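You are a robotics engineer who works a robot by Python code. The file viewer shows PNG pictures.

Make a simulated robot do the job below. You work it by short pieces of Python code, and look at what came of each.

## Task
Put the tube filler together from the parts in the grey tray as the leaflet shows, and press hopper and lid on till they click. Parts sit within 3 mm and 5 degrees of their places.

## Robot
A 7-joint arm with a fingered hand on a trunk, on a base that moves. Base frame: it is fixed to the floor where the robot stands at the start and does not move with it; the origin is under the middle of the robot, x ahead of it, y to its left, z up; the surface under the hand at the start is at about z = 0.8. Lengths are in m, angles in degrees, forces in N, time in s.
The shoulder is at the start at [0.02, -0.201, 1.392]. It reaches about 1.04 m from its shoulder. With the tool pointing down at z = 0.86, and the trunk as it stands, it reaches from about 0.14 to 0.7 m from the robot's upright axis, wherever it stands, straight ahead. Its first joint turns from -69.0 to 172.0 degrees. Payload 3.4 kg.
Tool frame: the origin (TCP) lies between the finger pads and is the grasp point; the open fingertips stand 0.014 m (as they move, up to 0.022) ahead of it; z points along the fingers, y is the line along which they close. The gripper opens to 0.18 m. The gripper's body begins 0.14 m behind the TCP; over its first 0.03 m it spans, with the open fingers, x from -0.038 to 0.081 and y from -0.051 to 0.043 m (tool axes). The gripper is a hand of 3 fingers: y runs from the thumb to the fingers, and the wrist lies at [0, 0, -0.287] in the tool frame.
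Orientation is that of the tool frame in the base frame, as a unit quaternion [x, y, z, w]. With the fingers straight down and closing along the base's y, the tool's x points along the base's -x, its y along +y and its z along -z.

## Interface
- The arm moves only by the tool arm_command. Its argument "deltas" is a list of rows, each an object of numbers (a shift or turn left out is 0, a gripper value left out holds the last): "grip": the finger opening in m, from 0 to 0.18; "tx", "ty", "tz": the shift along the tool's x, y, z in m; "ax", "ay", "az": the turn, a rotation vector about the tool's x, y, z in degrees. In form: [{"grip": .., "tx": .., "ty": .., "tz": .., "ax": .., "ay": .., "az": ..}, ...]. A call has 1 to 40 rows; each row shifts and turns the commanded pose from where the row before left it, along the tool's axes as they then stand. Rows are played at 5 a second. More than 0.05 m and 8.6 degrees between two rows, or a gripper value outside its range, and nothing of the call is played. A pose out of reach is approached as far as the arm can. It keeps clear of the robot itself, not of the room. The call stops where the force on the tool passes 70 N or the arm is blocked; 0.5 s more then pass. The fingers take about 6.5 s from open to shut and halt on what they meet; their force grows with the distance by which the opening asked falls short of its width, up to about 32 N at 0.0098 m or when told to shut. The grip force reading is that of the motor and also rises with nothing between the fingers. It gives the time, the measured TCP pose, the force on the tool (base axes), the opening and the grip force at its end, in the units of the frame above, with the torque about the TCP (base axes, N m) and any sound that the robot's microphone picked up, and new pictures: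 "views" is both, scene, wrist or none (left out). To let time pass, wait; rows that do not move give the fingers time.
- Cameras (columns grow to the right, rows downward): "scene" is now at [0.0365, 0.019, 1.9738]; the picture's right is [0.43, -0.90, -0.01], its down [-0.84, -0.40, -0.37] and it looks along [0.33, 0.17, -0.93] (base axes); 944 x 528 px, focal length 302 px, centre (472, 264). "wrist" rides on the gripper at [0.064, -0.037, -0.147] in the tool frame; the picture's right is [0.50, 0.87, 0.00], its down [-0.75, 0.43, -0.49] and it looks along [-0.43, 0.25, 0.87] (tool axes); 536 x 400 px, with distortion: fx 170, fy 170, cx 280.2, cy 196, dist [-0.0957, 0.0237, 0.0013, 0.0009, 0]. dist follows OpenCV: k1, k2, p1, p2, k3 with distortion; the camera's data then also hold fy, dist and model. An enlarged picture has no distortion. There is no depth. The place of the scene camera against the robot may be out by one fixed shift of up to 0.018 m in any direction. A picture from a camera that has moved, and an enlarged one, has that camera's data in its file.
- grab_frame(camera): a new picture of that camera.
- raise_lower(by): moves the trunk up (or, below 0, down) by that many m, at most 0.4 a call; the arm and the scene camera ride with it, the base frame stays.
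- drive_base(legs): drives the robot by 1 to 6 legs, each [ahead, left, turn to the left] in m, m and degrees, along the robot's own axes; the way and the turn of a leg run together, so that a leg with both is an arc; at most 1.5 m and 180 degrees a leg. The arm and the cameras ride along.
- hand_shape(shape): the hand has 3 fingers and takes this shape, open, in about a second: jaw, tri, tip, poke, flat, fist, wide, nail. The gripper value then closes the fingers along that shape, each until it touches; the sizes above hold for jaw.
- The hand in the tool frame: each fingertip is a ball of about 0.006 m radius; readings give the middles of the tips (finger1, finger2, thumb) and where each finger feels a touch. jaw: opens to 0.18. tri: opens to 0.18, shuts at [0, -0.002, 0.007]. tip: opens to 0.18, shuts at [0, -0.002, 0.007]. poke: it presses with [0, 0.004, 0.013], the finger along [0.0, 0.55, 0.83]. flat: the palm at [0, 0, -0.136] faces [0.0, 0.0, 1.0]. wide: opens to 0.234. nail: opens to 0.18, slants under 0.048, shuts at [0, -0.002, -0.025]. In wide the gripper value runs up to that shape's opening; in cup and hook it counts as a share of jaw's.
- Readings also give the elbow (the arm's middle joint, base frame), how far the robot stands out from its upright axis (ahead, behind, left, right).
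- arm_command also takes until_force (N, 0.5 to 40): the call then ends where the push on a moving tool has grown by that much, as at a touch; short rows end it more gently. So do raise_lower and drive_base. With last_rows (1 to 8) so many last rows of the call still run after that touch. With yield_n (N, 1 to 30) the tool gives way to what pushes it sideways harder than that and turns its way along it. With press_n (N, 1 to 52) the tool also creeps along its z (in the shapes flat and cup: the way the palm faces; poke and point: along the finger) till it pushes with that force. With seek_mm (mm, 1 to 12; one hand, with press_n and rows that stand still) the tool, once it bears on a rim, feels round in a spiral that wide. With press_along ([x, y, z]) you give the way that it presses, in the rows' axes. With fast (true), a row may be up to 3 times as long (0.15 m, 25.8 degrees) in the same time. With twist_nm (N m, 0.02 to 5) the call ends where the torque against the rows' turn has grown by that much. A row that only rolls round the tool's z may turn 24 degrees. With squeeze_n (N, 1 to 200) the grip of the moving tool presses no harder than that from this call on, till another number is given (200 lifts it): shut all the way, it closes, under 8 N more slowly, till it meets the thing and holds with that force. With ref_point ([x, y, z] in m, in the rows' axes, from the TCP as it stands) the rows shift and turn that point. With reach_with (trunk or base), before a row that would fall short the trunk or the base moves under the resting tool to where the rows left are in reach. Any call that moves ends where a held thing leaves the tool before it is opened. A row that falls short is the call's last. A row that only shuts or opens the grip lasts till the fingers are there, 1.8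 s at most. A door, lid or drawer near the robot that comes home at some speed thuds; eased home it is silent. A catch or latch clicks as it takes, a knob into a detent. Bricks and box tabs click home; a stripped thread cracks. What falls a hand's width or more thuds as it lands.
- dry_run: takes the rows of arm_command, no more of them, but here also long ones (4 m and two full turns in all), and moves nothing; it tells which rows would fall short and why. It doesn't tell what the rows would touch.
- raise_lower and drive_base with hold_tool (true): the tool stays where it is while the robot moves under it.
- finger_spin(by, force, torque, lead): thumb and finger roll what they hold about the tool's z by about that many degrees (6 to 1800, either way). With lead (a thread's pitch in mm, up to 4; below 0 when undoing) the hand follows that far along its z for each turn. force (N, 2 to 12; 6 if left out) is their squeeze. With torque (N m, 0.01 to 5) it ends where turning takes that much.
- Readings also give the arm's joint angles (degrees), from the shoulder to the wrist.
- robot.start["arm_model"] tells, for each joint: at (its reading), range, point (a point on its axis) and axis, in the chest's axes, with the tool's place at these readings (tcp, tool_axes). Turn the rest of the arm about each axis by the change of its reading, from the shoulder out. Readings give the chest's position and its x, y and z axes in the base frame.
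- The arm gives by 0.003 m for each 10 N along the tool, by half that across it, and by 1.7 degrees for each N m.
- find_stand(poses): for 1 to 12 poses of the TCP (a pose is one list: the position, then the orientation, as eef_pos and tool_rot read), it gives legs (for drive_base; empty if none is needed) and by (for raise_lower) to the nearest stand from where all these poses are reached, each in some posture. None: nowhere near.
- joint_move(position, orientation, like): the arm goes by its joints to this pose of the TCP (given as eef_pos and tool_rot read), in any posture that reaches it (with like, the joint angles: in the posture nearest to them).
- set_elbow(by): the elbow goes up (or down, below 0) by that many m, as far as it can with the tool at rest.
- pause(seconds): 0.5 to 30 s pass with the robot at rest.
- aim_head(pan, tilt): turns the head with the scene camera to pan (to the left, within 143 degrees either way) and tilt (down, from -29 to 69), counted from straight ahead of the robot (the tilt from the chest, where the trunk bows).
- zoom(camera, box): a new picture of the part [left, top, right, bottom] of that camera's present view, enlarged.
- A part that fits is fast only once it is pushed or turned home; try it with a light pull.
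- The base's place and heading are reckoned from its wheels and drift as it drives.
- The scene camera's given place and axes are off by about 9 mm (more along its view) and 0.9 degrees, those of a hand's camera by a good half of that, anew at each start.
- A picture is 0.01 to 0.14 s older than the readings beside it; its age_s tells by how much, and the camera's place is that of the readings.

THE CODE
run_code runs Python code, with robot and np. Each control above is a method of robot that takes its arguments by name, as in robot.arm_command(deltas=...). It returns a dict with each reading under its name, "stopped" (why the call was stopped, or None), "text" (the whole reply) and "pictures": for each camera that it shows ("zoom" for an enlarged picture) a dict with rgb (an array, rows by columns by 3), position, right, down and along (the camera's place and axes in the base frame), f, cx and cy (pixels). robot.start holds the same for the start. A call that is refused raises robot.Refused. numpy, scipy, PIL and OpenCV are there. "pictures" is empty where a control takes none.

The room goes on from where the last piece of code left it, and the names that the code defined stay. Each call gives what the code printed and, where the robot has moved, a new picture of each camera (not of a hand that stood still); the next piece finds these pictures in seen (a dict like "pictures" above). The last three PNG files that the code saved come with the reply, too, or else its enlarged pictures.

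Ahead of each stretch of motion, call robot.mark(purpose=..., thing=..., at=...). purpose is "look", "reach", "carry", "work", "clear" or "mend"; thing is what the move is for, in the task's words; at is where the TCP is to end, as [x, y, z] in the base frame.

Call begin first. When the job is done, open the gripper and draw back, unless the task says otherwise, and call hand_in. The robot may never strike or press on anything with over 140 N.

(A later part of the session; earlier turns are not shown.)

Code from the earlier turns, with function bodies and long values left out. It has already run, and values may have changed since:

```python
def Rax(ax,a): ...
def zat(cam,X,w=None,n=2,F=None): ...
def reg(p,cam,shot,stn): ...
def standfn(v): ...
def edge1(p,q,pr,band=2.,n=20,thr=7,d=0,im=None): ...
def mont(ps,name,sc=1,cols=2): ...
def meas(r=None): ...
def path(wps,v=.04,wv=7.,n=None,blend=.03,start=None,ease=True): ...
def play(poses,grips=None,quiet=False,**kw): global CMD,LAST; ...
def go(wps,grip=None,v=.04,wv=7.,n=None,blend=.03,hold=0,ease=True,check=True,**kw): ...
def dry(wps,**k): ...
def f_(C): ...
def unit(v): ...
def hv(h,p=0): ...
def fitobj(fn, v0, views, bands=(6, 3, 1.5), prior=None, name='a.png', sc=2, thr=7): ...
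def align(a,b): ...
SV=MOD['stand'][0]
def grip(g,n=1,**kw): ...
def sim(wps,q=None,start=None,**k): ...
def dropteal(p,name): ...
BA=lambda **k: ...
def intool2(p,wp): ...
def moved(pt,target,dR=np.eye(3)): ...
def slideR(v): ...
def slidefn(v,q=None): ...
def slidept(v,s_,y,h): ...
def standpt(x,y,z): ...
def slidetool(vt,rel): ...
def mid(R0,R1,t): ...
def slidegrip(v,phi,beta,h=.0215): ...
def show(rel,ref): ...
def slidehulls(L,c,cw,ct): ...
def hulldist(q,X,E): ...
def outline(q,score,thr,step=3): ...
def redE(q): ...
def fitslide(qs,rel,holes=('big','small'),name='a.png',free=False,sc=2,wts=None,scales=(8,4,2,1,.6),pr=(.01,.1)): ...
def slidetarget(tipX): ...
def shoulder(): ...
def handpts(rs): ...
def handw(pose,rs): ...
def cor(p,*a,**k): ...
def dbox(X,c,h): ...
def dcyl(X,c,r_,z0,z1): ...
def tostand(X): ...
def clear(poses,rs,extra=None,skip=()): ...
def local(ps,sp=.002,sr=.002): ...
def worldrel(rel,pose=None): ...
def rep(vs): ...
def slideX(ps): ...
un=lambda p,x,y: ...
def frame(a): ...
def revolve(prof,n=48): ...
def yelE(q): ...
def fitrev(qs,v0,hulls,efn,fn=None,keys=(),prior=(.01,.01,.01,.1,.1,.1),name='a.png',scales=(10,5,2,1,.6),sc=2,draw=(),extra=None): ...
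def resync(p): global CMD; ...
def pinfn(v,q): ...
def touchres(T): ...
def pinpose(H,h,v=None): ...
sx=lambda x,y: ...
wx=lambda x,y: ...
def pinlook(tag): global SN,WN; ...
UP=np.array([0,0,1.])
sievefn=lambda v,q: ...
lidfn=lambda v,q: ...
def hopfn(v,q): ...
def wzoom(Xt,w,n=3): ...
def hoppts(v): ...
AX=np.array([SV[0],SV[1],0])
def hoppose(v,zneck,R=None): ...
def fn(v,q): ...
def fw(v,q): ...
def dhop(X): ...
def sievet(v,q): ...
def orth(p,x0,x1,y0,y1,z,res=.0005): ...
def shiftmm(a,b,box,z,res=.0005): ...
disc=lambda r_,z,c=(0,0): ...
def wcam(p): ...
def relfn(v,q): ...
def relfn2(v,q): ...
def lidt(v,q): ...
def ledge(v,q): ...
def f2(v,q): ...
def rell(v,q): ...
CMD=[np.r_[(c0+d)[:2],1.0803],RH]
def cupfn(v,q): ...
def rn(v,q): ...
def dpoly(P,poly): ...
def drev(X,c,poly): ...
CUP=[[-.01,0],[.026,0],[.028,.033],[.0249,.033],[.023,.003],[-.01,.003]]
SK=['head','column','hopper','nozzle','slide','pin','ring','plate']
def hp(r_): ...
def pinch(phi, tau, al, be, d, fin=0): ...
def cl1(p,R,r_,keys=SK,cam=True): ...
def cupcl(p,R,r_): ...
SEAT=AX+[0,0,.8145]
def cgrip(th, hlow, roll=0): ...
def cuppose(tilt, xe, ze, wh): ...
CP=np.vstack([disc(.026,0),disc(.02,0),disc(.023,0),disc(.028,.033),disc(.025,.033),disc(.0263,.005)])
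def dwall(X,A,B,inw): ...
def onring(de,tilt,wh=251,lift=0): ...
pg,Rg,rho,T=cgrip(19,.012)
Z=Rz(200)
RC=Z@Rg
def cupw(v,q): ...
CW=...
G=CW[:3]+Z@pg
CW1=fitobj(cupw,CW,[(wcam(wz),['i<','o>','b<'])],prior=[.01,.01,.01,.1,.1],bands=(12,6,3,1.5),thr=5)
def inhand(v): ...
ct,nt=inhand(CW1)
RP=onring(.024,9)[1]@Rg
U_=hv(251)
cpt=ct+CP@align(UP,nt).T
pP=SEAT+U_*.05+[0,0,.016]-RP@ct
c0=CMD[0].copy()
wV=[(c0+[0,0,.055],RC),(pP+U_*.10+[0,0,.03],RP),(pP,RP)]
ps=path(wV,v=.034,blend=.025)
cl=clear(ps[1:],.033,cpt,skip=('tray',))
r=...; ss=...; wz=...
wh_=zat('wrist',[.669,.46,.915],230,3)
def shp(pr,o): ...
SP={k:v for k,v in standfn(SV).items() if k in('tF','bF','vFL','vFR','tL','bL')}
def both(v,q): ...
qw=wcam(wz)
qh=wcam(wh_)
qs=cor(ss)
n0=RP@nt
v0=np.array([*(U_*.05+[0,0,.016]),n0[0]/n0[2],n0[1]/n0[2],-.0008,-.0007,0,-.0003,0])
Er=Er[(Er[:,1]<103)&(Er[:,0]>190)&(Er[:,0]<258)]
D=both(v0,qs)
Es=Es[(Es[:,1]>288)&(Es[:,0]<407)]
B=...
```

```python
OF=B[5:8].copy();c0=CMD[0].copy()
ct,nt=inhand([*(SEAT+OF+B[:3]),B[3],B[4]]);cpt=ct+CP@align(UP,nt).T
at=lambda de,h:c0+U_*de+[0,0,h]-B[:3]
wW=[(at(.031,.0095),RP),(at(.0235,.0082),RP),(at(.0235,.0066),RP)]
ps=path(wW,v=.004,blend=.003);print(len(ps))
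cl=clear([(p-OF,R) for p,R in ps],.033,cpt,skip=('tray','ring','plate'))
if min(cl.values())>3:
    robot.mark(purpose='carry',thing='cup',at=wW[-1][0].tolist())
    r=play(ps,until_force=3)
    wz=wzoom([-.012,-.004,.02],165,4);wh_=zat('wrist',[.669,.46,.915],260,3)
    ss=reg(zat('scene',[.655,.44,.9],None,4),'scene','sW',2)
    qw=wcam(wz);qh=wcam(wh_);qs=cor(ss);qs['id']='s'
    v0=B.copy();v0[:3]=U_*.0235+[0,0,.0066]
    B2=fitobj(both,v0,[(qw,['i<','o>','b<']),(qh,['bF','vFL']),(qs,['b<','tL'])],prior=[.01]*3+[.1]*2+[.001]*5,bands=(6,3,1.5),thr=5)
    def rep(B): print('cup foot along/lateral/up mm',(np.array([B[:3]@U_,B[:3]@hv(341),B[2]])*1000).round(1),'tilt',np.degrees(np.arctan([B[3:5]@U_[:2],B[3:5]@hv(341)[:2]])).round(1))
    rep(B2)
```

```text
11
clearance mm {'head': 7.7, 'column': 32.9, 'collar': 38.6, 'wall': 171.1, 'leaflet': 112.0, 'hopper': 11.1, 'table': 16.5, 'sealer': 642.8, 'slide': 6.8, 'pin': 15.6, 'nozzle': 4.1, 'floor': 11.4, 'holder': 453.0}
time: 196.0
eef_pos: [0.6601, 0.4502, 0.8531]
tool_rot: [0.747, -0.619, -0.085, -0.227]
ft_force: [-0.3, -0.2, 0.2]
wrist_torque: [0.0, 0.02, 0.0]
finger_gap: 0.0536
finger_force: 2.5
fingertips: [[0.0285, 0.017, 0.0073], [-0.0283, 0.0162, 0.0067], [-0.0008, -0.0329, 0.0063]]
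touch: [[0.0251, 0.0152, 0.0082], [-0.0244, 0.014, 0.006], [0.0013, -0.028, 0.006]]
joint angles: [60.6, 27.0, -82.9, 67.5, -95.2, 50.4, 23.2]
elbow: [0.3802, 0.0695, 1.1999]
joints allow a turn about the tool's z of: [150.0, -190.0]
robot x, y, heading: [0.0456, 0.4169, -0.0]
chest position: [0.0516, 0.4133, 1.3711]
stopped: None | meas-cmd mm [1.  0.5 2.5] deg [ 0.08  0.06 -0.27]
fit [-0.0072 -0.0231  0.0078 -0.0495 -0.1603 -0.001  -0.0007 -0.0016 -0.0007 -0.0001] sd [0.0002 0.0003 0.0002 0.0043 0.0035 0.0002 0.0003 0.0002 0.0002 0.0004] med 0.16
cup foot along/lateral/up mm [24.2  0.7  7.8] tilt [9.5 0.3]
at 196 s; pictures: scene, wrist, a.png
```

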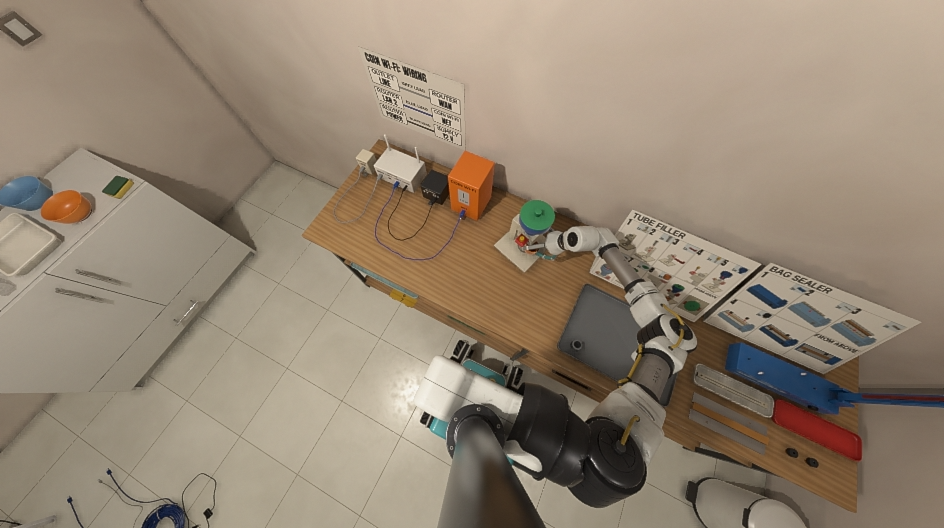

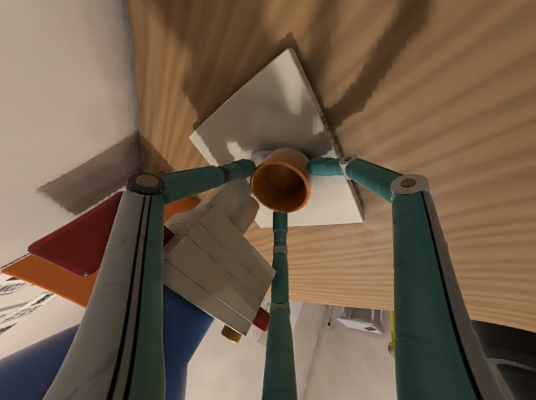

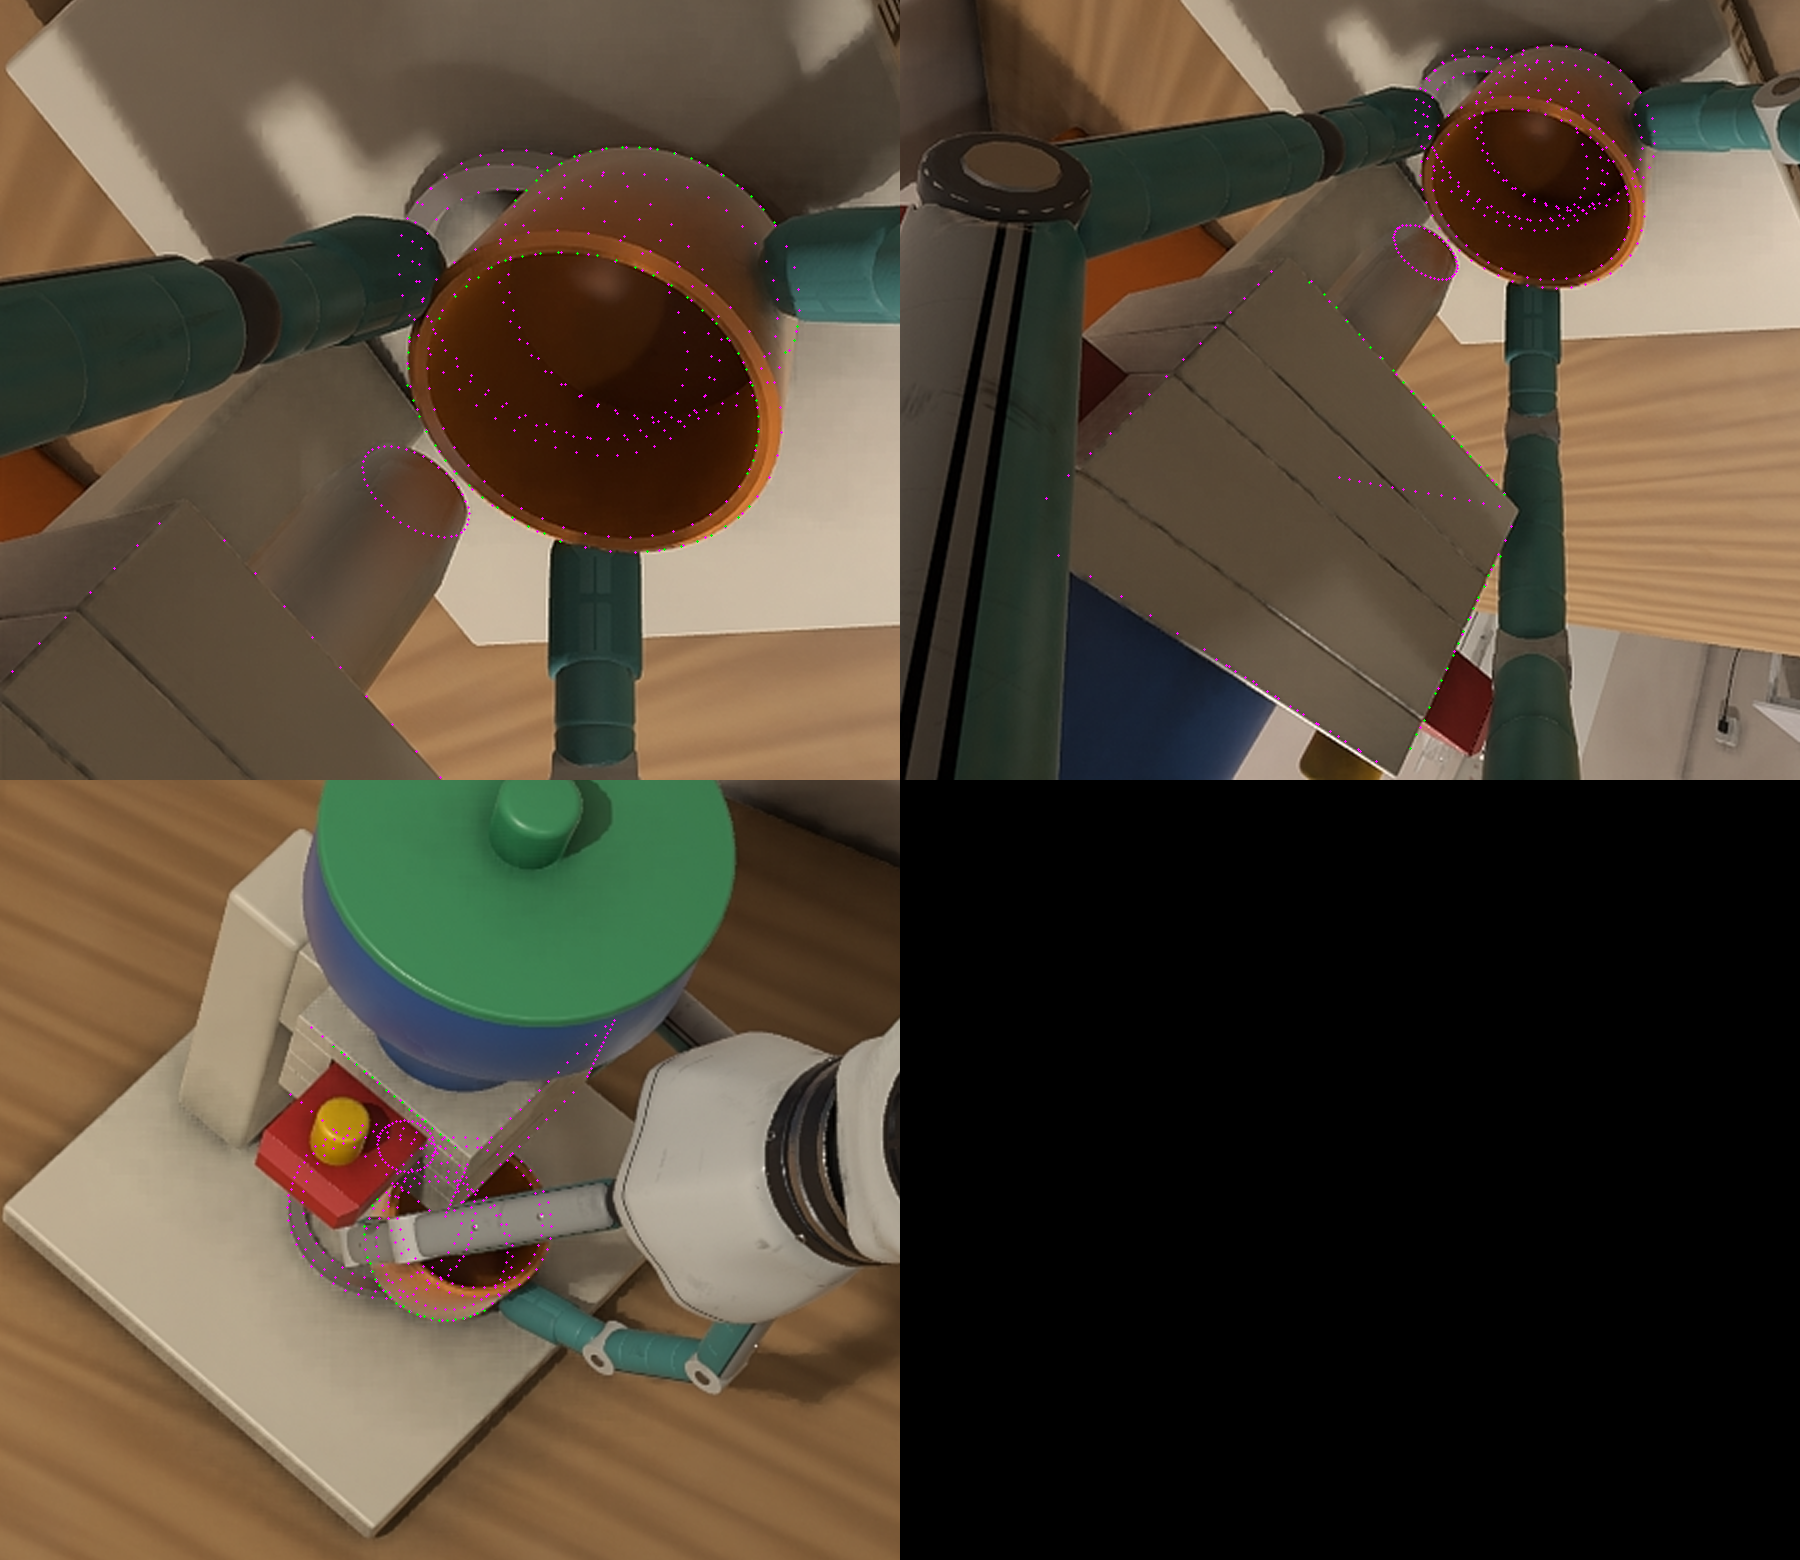

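```python
c1=CMD[0]-U_*.0007-hv(341)*.0005-[0,0,.0011]
r=play([(c1,RP)]*5,[None,None,.064,.064,.064])
def shot(name,v0,pr=.1):
    global qw,qh,qs,wz,ss
    wz=wzoom([-.012,-.004,.02],165,4);wh_=zat('wrist',[.669,.46,.915],260,3)
    ss=reg(zat('scene',[.655,.44,.9],None,4),'scene',name,2)
    qw=wcam(wz);qh=wcam(wh_);qs=cor(ss);qs['id']='s'
    B=fitobj(both,v0,[(qw,['i<','o>','b<']),(qh,['bF','vFL']),(qs,['b<','tL'])],prior=[.01]*3+[pr]*2+[.001]*5,bands=(10,6,3,1.5),thr=5);rep(B);return B
v0=B2.copy();v0[:5]=[*(U_*.0235+[0,0,.0051]),0,0]
B3=shot('sX',v0,.02)
```

```text
time: 197.8
eef_pos: [0.6595, 0.4512, 0.8512]
tool_rot: [0.747, -0.619, -0.086, -0.227]
ft_force: [0.1, -0.4, -0.1]
mean force: [-0.19, -0.08, 0.55]
wrist_torque: [-0.01, 0.0, 0.0]
finger_gap: 0.0638
finger_force: 0.0
fingertips: [[0.0329, 0.0192, 0.0072], [-0.033, 0.0188, 0.0069], [0.0005, -0.0382, 0.0073]]
joint angles: [60.5, 26.8, -83.0, 67.3, -95.3, 50.3, 23.1]
elbow: [0.3783, 0.0728, 1.1979]
joints allow a turn about the tool's z of: [150.0, -190.0]
robot x, y, heading: [0.0456, 0.4169, -0.0]
chest position: [0.0516, 0.4133, 1.3711]
stopped: None | meas-cmd mm [0.7 0.6 1.7] deg [ 0.15  0.15 -0.25]
fit [-0.0067 -0.0233  0.0066 -0.0041 -0.0126 -0.0016 -0.0002 -0.0017 -0.001   0.0001] sd [0.0003 0.0006 0.0003 0.0045 0.0036 0.0003 0.0006 0.0002 0.0005 0.0006] med 0.26
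cup foot along/lateral/up mm [24.2  1.2  6.6] tilt [0.8 0. ]
at 198 s; pictures: scene, wrist, a.png
```

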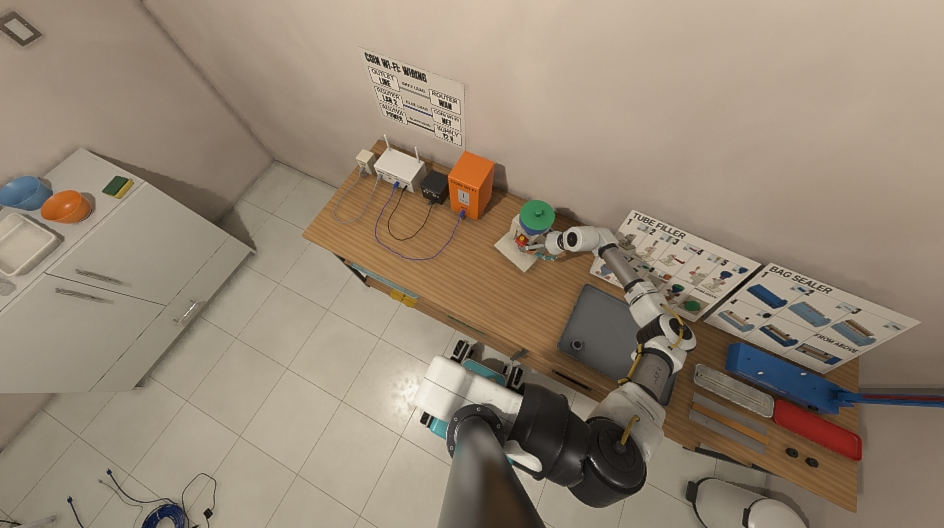

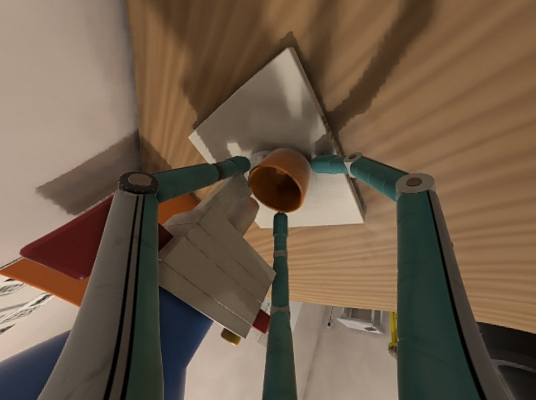

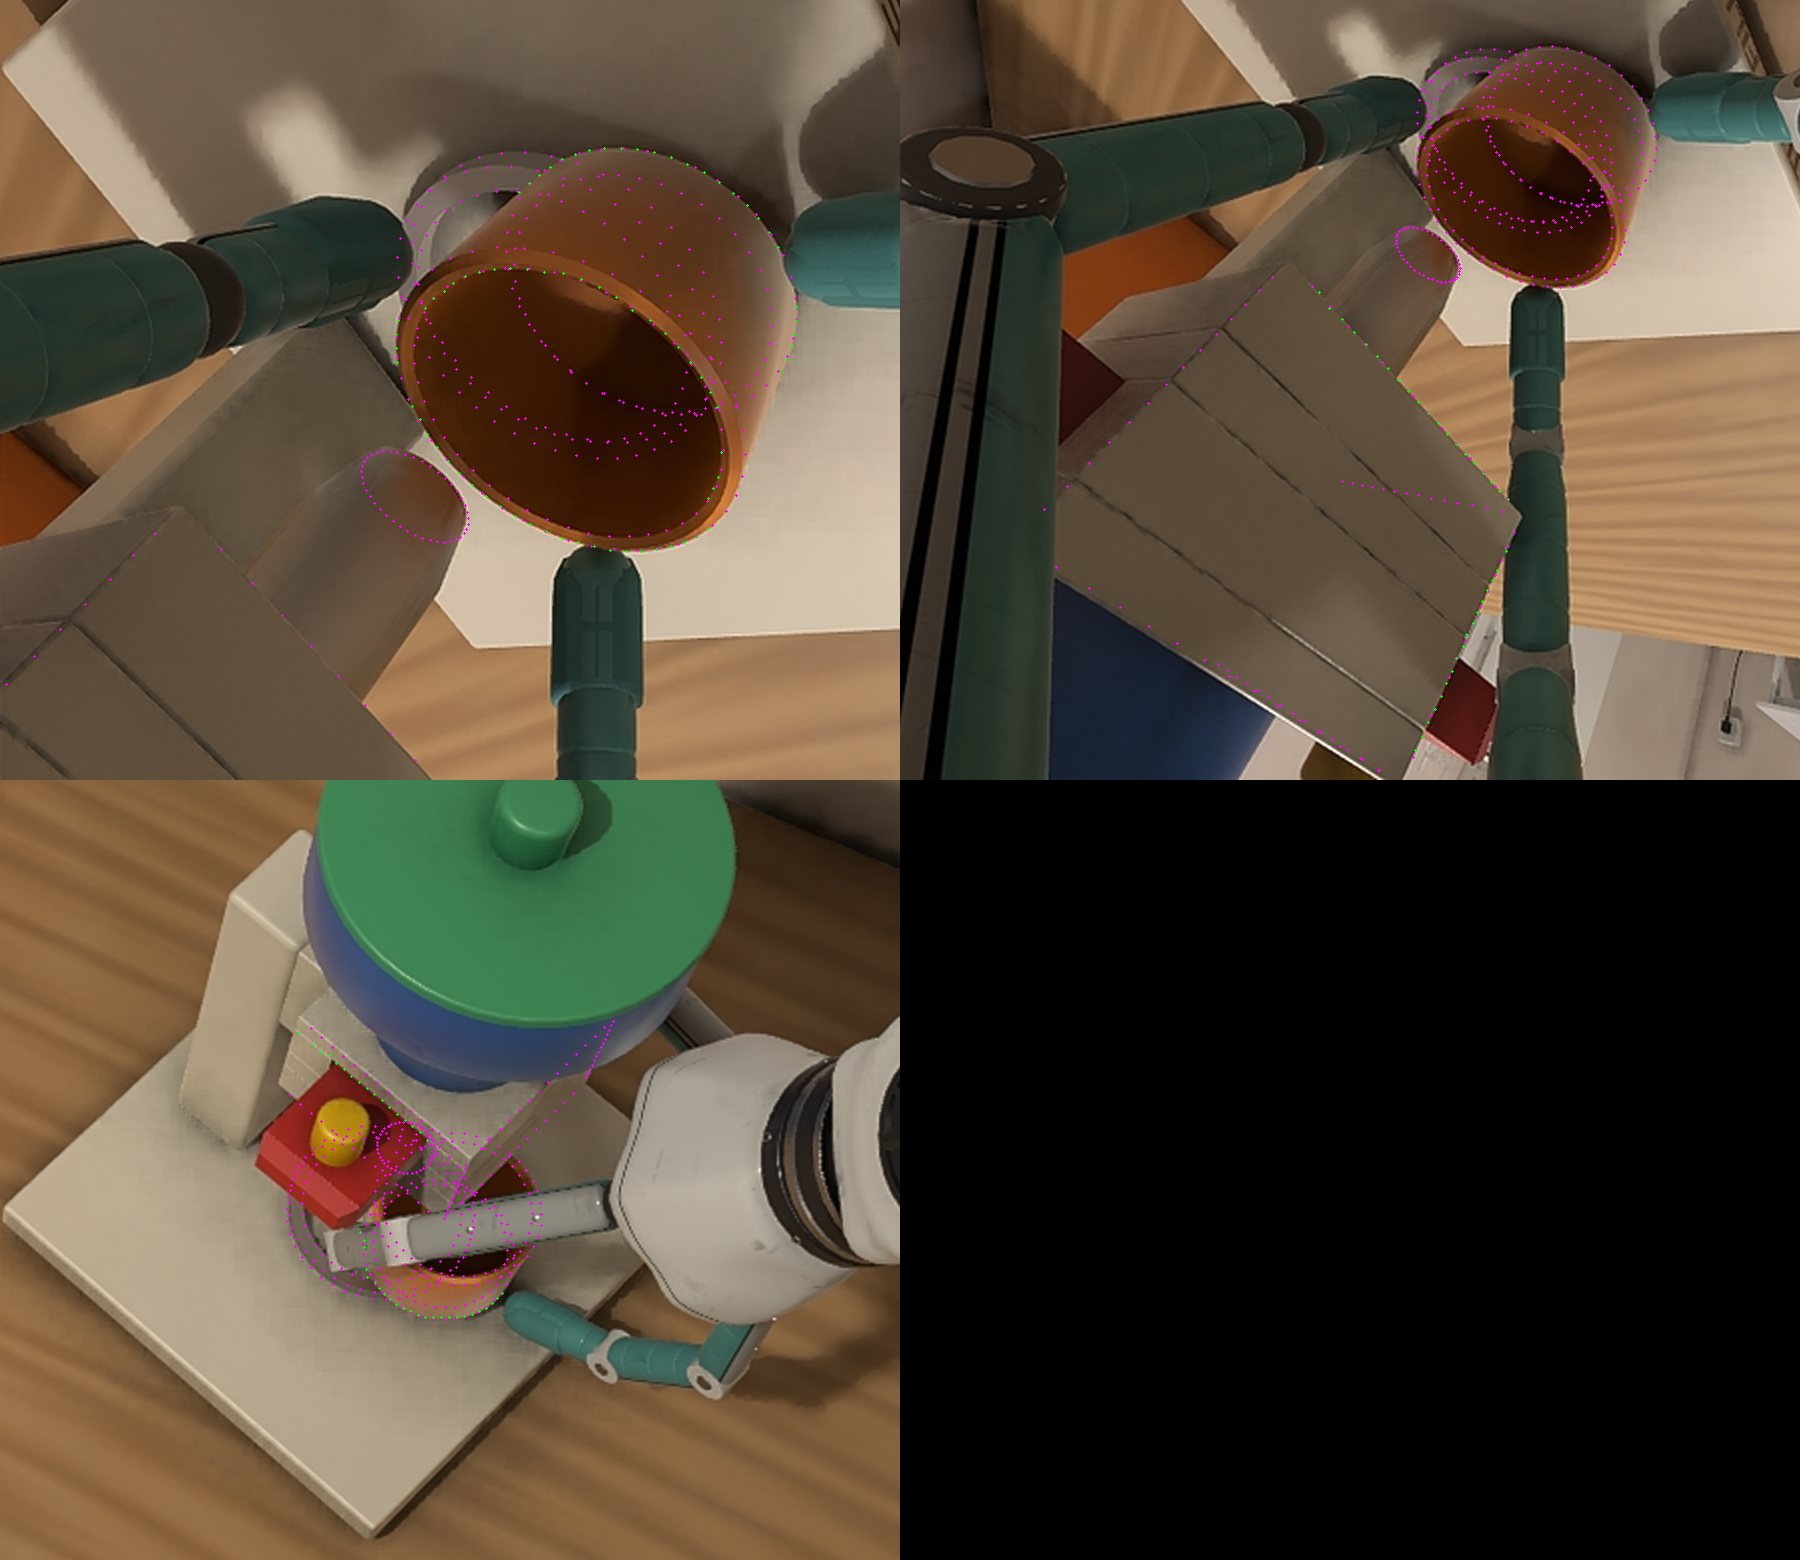

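```python
OF=(B3[5:8]+B2[5:8])/2;LAT=hv(341);TIP=hv(30.2)*.040+[0,0,.007]
t0=CMD[0]+RP@TIP-SEAT-OF;print('tip along/lat/up',(np.array([t0@U_,t0@LAT,t0[2]])*1000).round(1))
def tp(al,h,ln,lat=0):
    R=Rax(LAT,ln-28)@RP;return (SEAT+OF+U_*al+LAT*lat+[0,0,h]-R@TIP,R)
print((Rax(LAT,18)@RP)[:,2],RP[:,2])
for ln in (40,45,50,55):
  for r_ in (.038,.042):
    p,R=tp(.032,.0175,ln);print(ln,r_,{k:round(float(v)*1000,1) for k,v in cl1(p-OF,R,r_,SK+['table','leaflet']).items()})
wP=[tp(.058,.0172,40,.0009),tp(.047,.0175,46,.0009),tp(.0325,.0175,46,.0002)]
ps=path(wP,v=.003,wv=3,blend=.003);print(len(ps));dry(wP);sim(wP)
for p,R in ps:
    t=p+R@TIP-SEAT-OF;de=min(.024,t@U_-.033);H=hp(.038);H=H[(H[:,2]>-.03)&(H[:,:3]@hv(30)<0)];X=p-OF+H[:,:3]@R.T
    a=cl1(p-OF,R,.038);print(round(t@U_*1000,1),round(t[2]*1000,1),'far fingers-cup',round((drev(X,SEAT+U_*de+[0,0,.0063],CUP)-H[:,3]).min()*1000,1),{k:round(float(v)*1000,1) for k,v in a.items() if v<.009})
```

```text
tip along/lat/up [61.7  0.7 11.7]
[ 0.2342  0.6801 -0.6947] [ 0.1528  0.4439 -0.8829]
40 0.038 {'head': 6.6, 'column': 20.3, 'hopper': 18.3, 'nozzle': 18.9, 'slide': -5.5, 'pin': -1.4, 'ring': 5.9, 'plate': 11.0, 'table': 25.5, 'leaflet': 119.2}
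40 0.042 {'head': 7.0, 'column': 21.5, 'hopper': 18.3, 'nozzle': 22.4, 'slide': -6.1, 'pin': -2.3, 'ring': 3.8, 'plate': 8.5, 'table': 22.9, 'leaflet': 119.2}
45 0.038 {'head': 8.1, 'column': 23.1, 'hopper': 32.4, 'nozzle': 17.6, 'slide': 1.1, 'pin': 3.5, 'ring': 5.9, 'plate': 11.0, 'table': 25.5, 'leaflet': 109.1}
45 0.042 {'head': 9.6, 'column': 24.1, 'hopper': 32.4, 'nozzle': 21.2, 'slide': 0.4, 'pin': 2.4, 'ring': 3.5, 'plate': 8.2, 'table': 22.7, 'leaflet': 109.1}
50 0.038 {'head': 7.8, 'column': 26.4, 'hopper': 38.0, 'nozzle': 16.6, 'slide': 7.1, 'pin': 7.8, 'ring': 5.9, 'plate': 10.7, 'table': 25.1, 'leaflet': 99.4}
50 0.042 {'head': 9.4, 'column': 27.2, 'hopper': 38.3, 'nozzle': 20.3, 'slide': 6.4, 'pin': 6.5, 'ring': 3.2, 'plate': 7.8, 'table': 22.3, 'leaflet': 99.4}
55 0.038 {'head': 7.5, 'column': 30.0, 'hopper': 42.1, 'nozzle': 16.1, 'slide': 12.6, 'pin': 11.6, 'ring': 5.7, 'plate': 10.3, 'table': 24.7, 'leaflet': 90.3}
55 0.042 {'head': 8.9, 'column': 30.8, 'hopper': 42.3, 'nozzle': 19.6, 'slide': 11.8, 'pin': 10.3, 'ring': 2.9, 'plate': 7.2, 'table': 21.7, 'leaflet': 90.3}
15
every row is in reach
[ 48.  31. -72.  68. -81.  39.   1.] travel [12.  7. 11.  4. 14. 11. 22.] maxstep 4 err 0.0000 elbow [0.33 0.05 1.15]
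61.5 12.0 far fingers-cup 2.7 {'slide': 6.9, 'plate': 5.6}
61.1 12.7 far fingers-cup 3.1 {'head': 8.9, 'slide': 8.6, 'plate': 6.2}
60.4 13.7 far fingers-cup 4.5 {'head': 8.6, 'plate': 7.3}
59.5 15.0 far fingers-cup 6.9 {'head': 8.1, 'plate': 8.5}
58.5 16.3 far fingers-cup 9.7 {'head': 7.7}
56.3 17.1 far fingers-cup 12.2 {'head': 7.4}
52.7 17.3 far fingers-cup 13.7 {'head': 7.2}
48.9 17.4 far fingers-cup 15.1 {'head': 7.1}
45.6 17.5 far fingers-cup 15.8 {'head': 7.1}
42.8 17.5 far fingers-cup 15.9 {'head': 7.3}
40.0 17.5 far fingers-cup 16.0 {'head': 7.4, 'slide': 8.5, 'ring': 8.3}
37.3 17.5 far fingers-cup 16.0 {'head': 7.6, 'slide': 6.3, 'pin': 8.6, 'ring': 7.0}
34.9 17.5 far fingers-cup 16.1 {'head': 7.7, 'slide': 4.5, 'pin': 6.7, 'ring': 6.2}
33.3 17.5 far fingers-cup 16.1 {'head': 7.8, 'slide': 3.2, 'pin': 5.4, 'ring': 6.0}
32.5 17.5 far fingers-cup 16.1 {'head': 7.8, 'slide': 2.6, 'pin': 4.8, 'ring': 5.9}
at 198 s; pictures: scene, wrist
```

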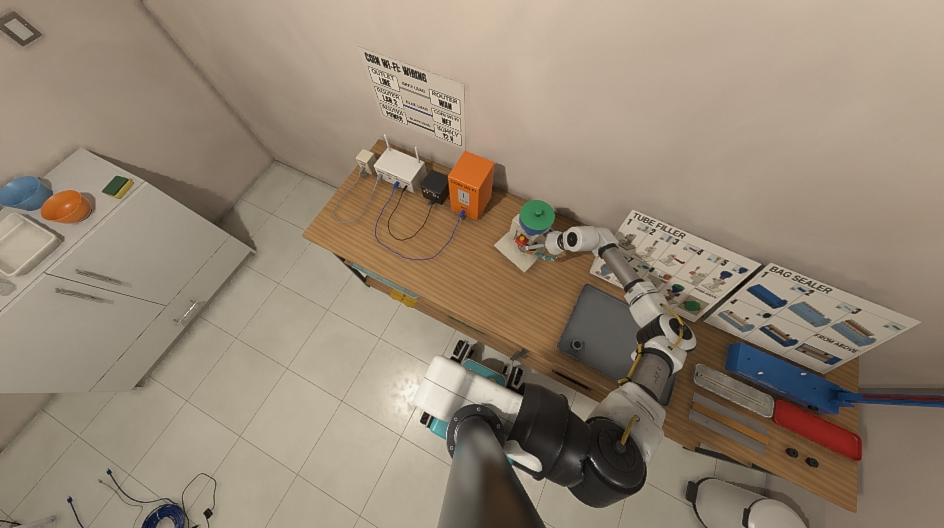

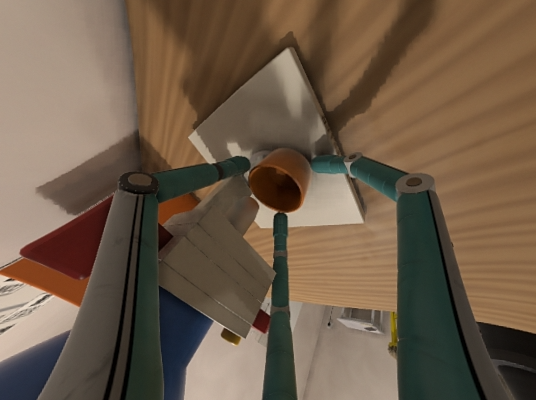

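```python
wP=[tp(.058,.0172,41,.0009),tp(.050,.0175,48,.0008),tp(.039,.0175,53,.0005)]
robot.mark(purpose='work',thing='cup',at=tp(.0325,.0175,53)[0].tolist())
r=go(wP,v=.003,wv=3,blend=.003,until_force=3)
v0=B3.copy();v0[:5]=[*(U_*.006+[0,0,.005]),*(-U_[:2]*.19)]
B4=shot('sY',v0,.2)
```

```text
time: 200.6
eef_pos: [0.6617, 0.4609, 0.8684]
tool_rot: [0.69, -0.57, -0.159, -0.416]
ft_force: [-0.5, 0.4, -0.6]
wrist_torque: [0.01, -0.02, 0.04]
finger_gap: 0.0638
finger_force: 0.0
fingertips: [[0.0329, 0.0192, 0.0072], [-0.033, 0.0188, 0.0069], [0.0005, -0.0382, 0.0073]]
joint angles: [42.2, 31.7, -66.7, 68.2, -73.3, 37.1, -10.3]
elbow: [0.3066, 0.0393, 1.1271]
joints allow a turn about the tool's z of: [290.0, -160.0]
robot x, y, heading: [0.0456, 0.4169, -0.0]
chest position: [0.0506, 0.4108, 1.3712]
stopped: None | meas-cmd mm [0.  1.6 1.9] deg [0.04 0.39 0.07]
fit [-0.0029 -0.0088  0.006   0.0522  0.1947 -0.0006 -0.001  -0.0013 -0.0044  0.0009] sd [0.0003 0.0006 0.0003 0.0045 0.0033 0.0002 0.0006 0.0001 0.0002 0.0006] med 0.25
cup foot along/lateral/up mm [9.2 0.1 6. ] tilt [-11.4  -0.8]
at 201 s; pictures: scene, wrist, a.png
```

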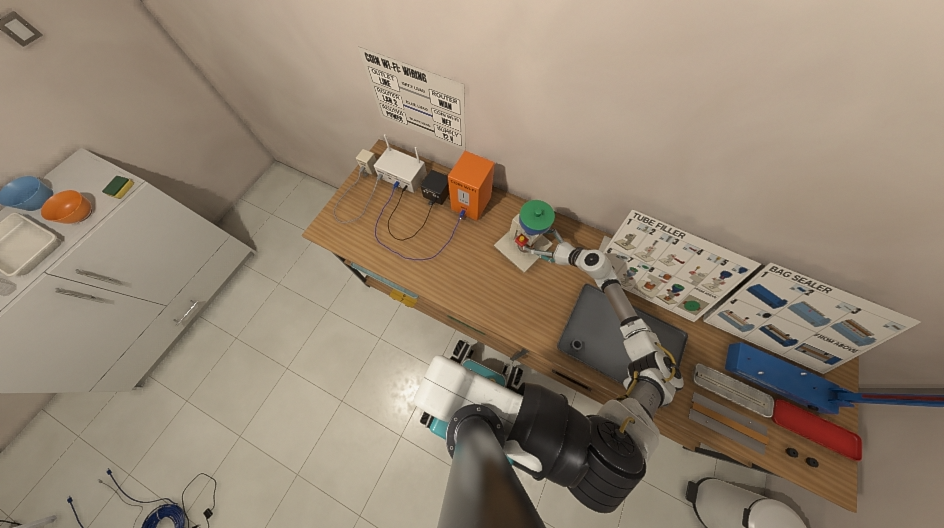

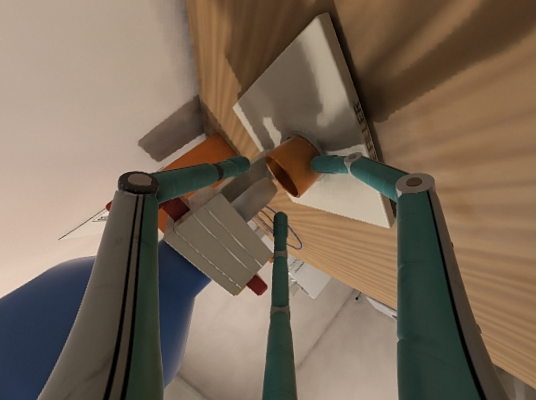

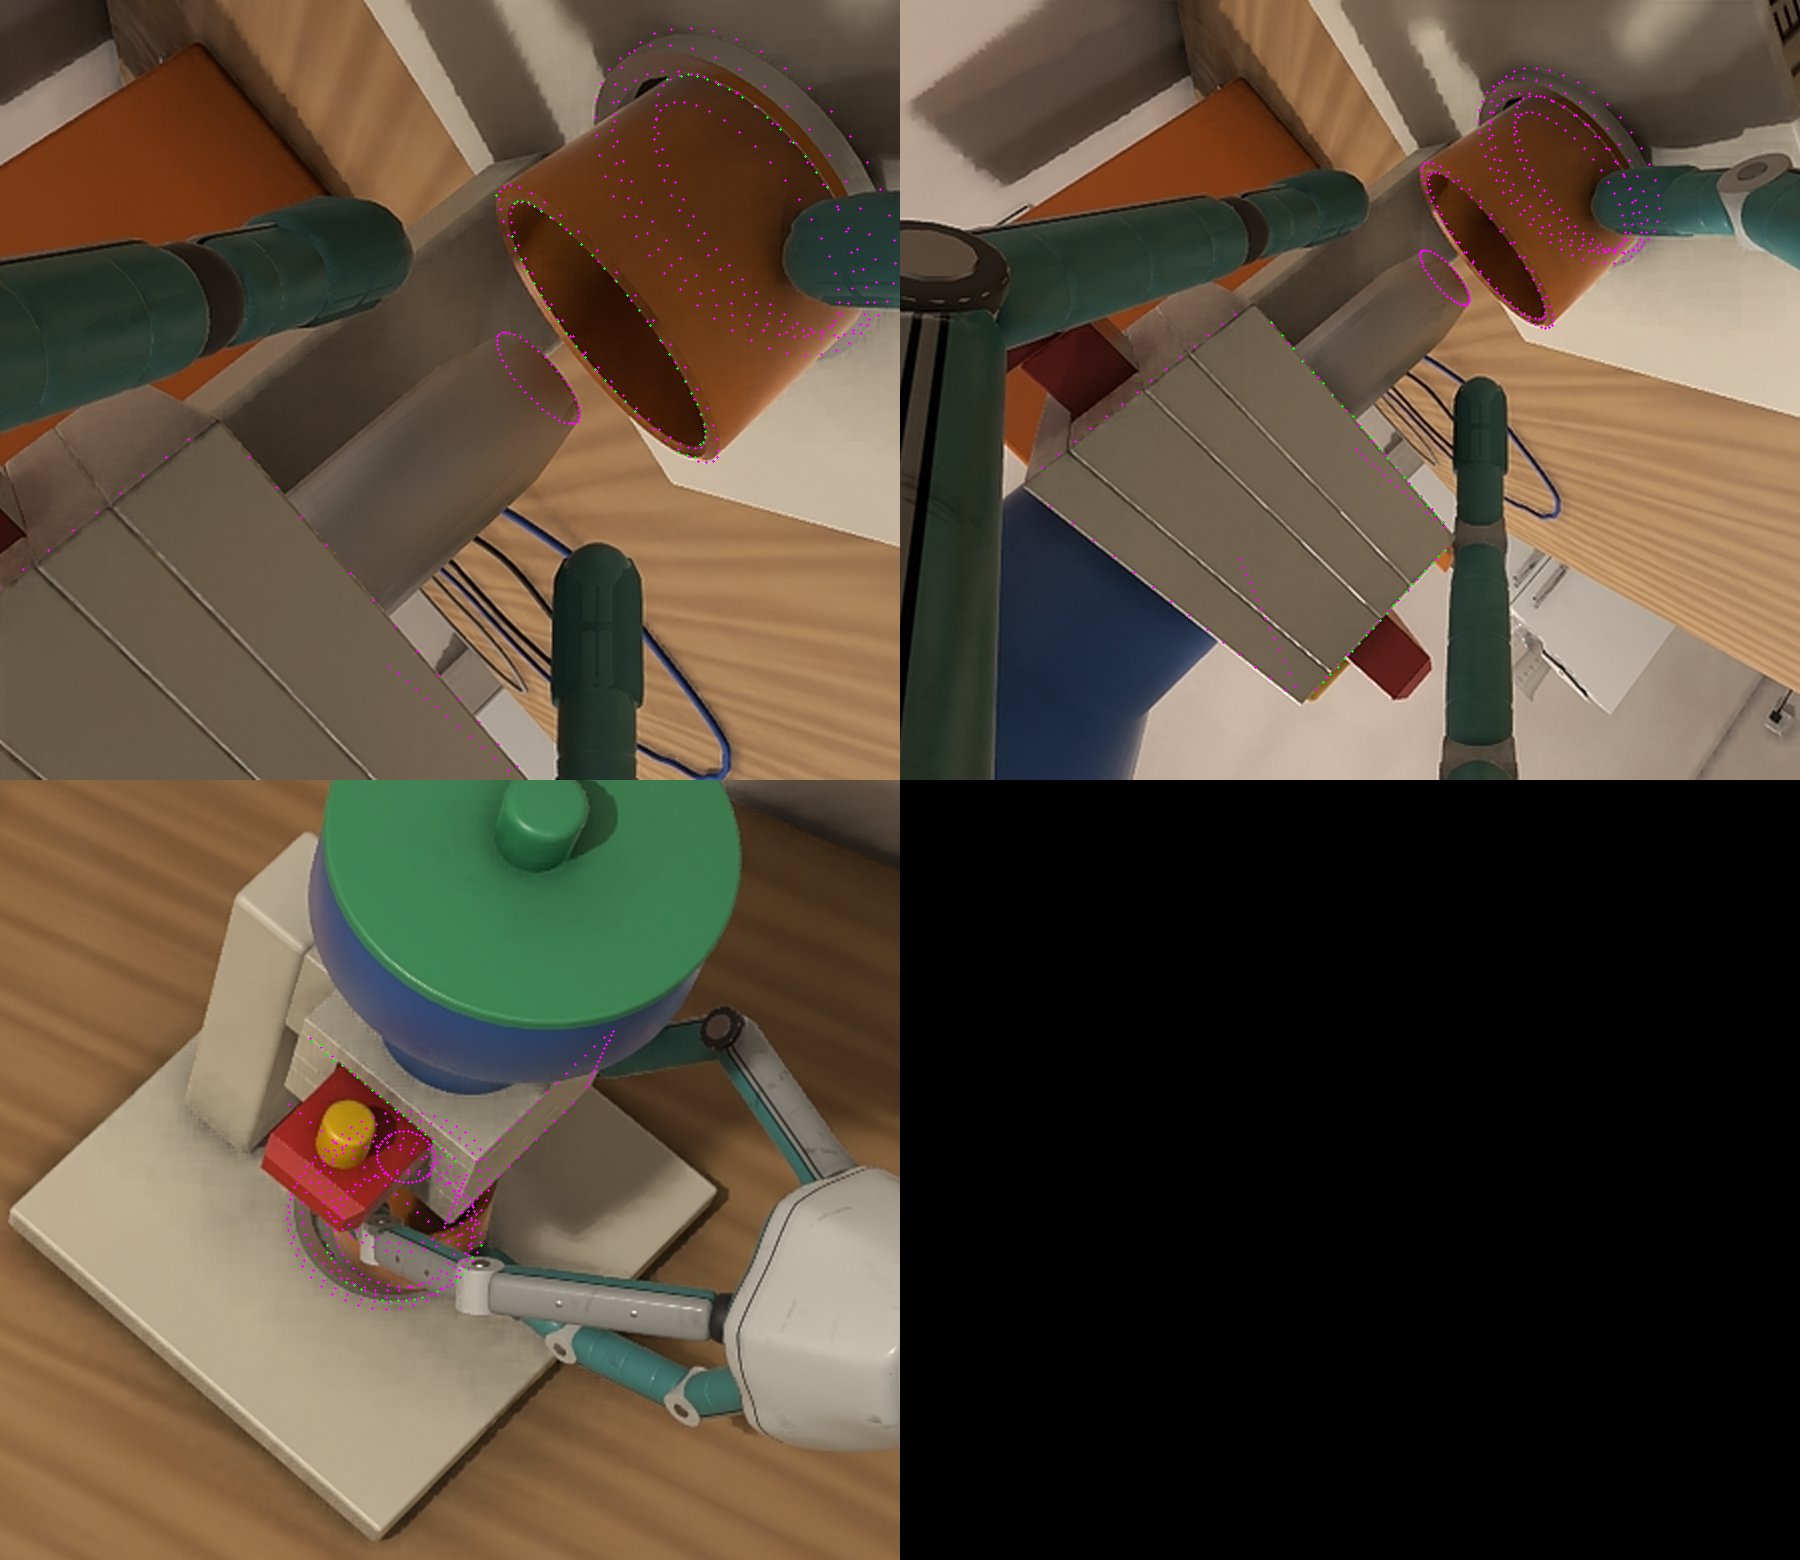

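```python
r=go([tp(.0317,.0155,53,.0003)],v=.0015,until_force=2.5)
v0=B4.copy();v0[:5]=[0,0,0,0,0];v0[8:]=[-.0005,0]
B5=shot('sZ',v0,.2)
```

```text
time: 202.8
eef_pos: [0.6651, 0.4666, 0.8661]
tool_rot: [0.69, -0.571, -0.157, -0.416]
ft_force: [-0.6, 0.2, -0.4]
wrist_torque: [-0.01, 0.01, 0.03]
finger_gap: 0.064
finger_force: 0.1
fingertips: [[0.0329, 0.0192, 0.0072], [-0.033, 0.0188, 0.0069], [0.0005, -0.0382, 0.0073]]
joint angles: [42.4, 30.7, -67.0, 67.4, -73.6, 36.9, -10.2]
elbow: [0.3075, 0.0481, 1.1233]
joints allow a turn about the tool's z of: [290.0, -160.0]
robot x, y, heading: [0.0456, 0.4169, -0.0]
chest position: [0.0506, 0.4109, 1.3712]
stopped: None | meas-cmd mm [1.2 0.3 1.6] deg [-0.11  0.28 -0.1 ]
fit [-0.0027  0.0008  0.002   0.033   0.033   0.0003 -0.0035 -0.0013 -0.0042  0.0013] sd [0.0003 0.0005 0.0003 0.0054 0.0041 0.0003 0.0006 0.0001 0.0002 0.0006] med 0.32
cup foot along/lateral/up mm [ 0.1 -2.8  2. ] tilt [-2.4  1.2]
at 203 s; pictures: scene, wrist, a.png
```

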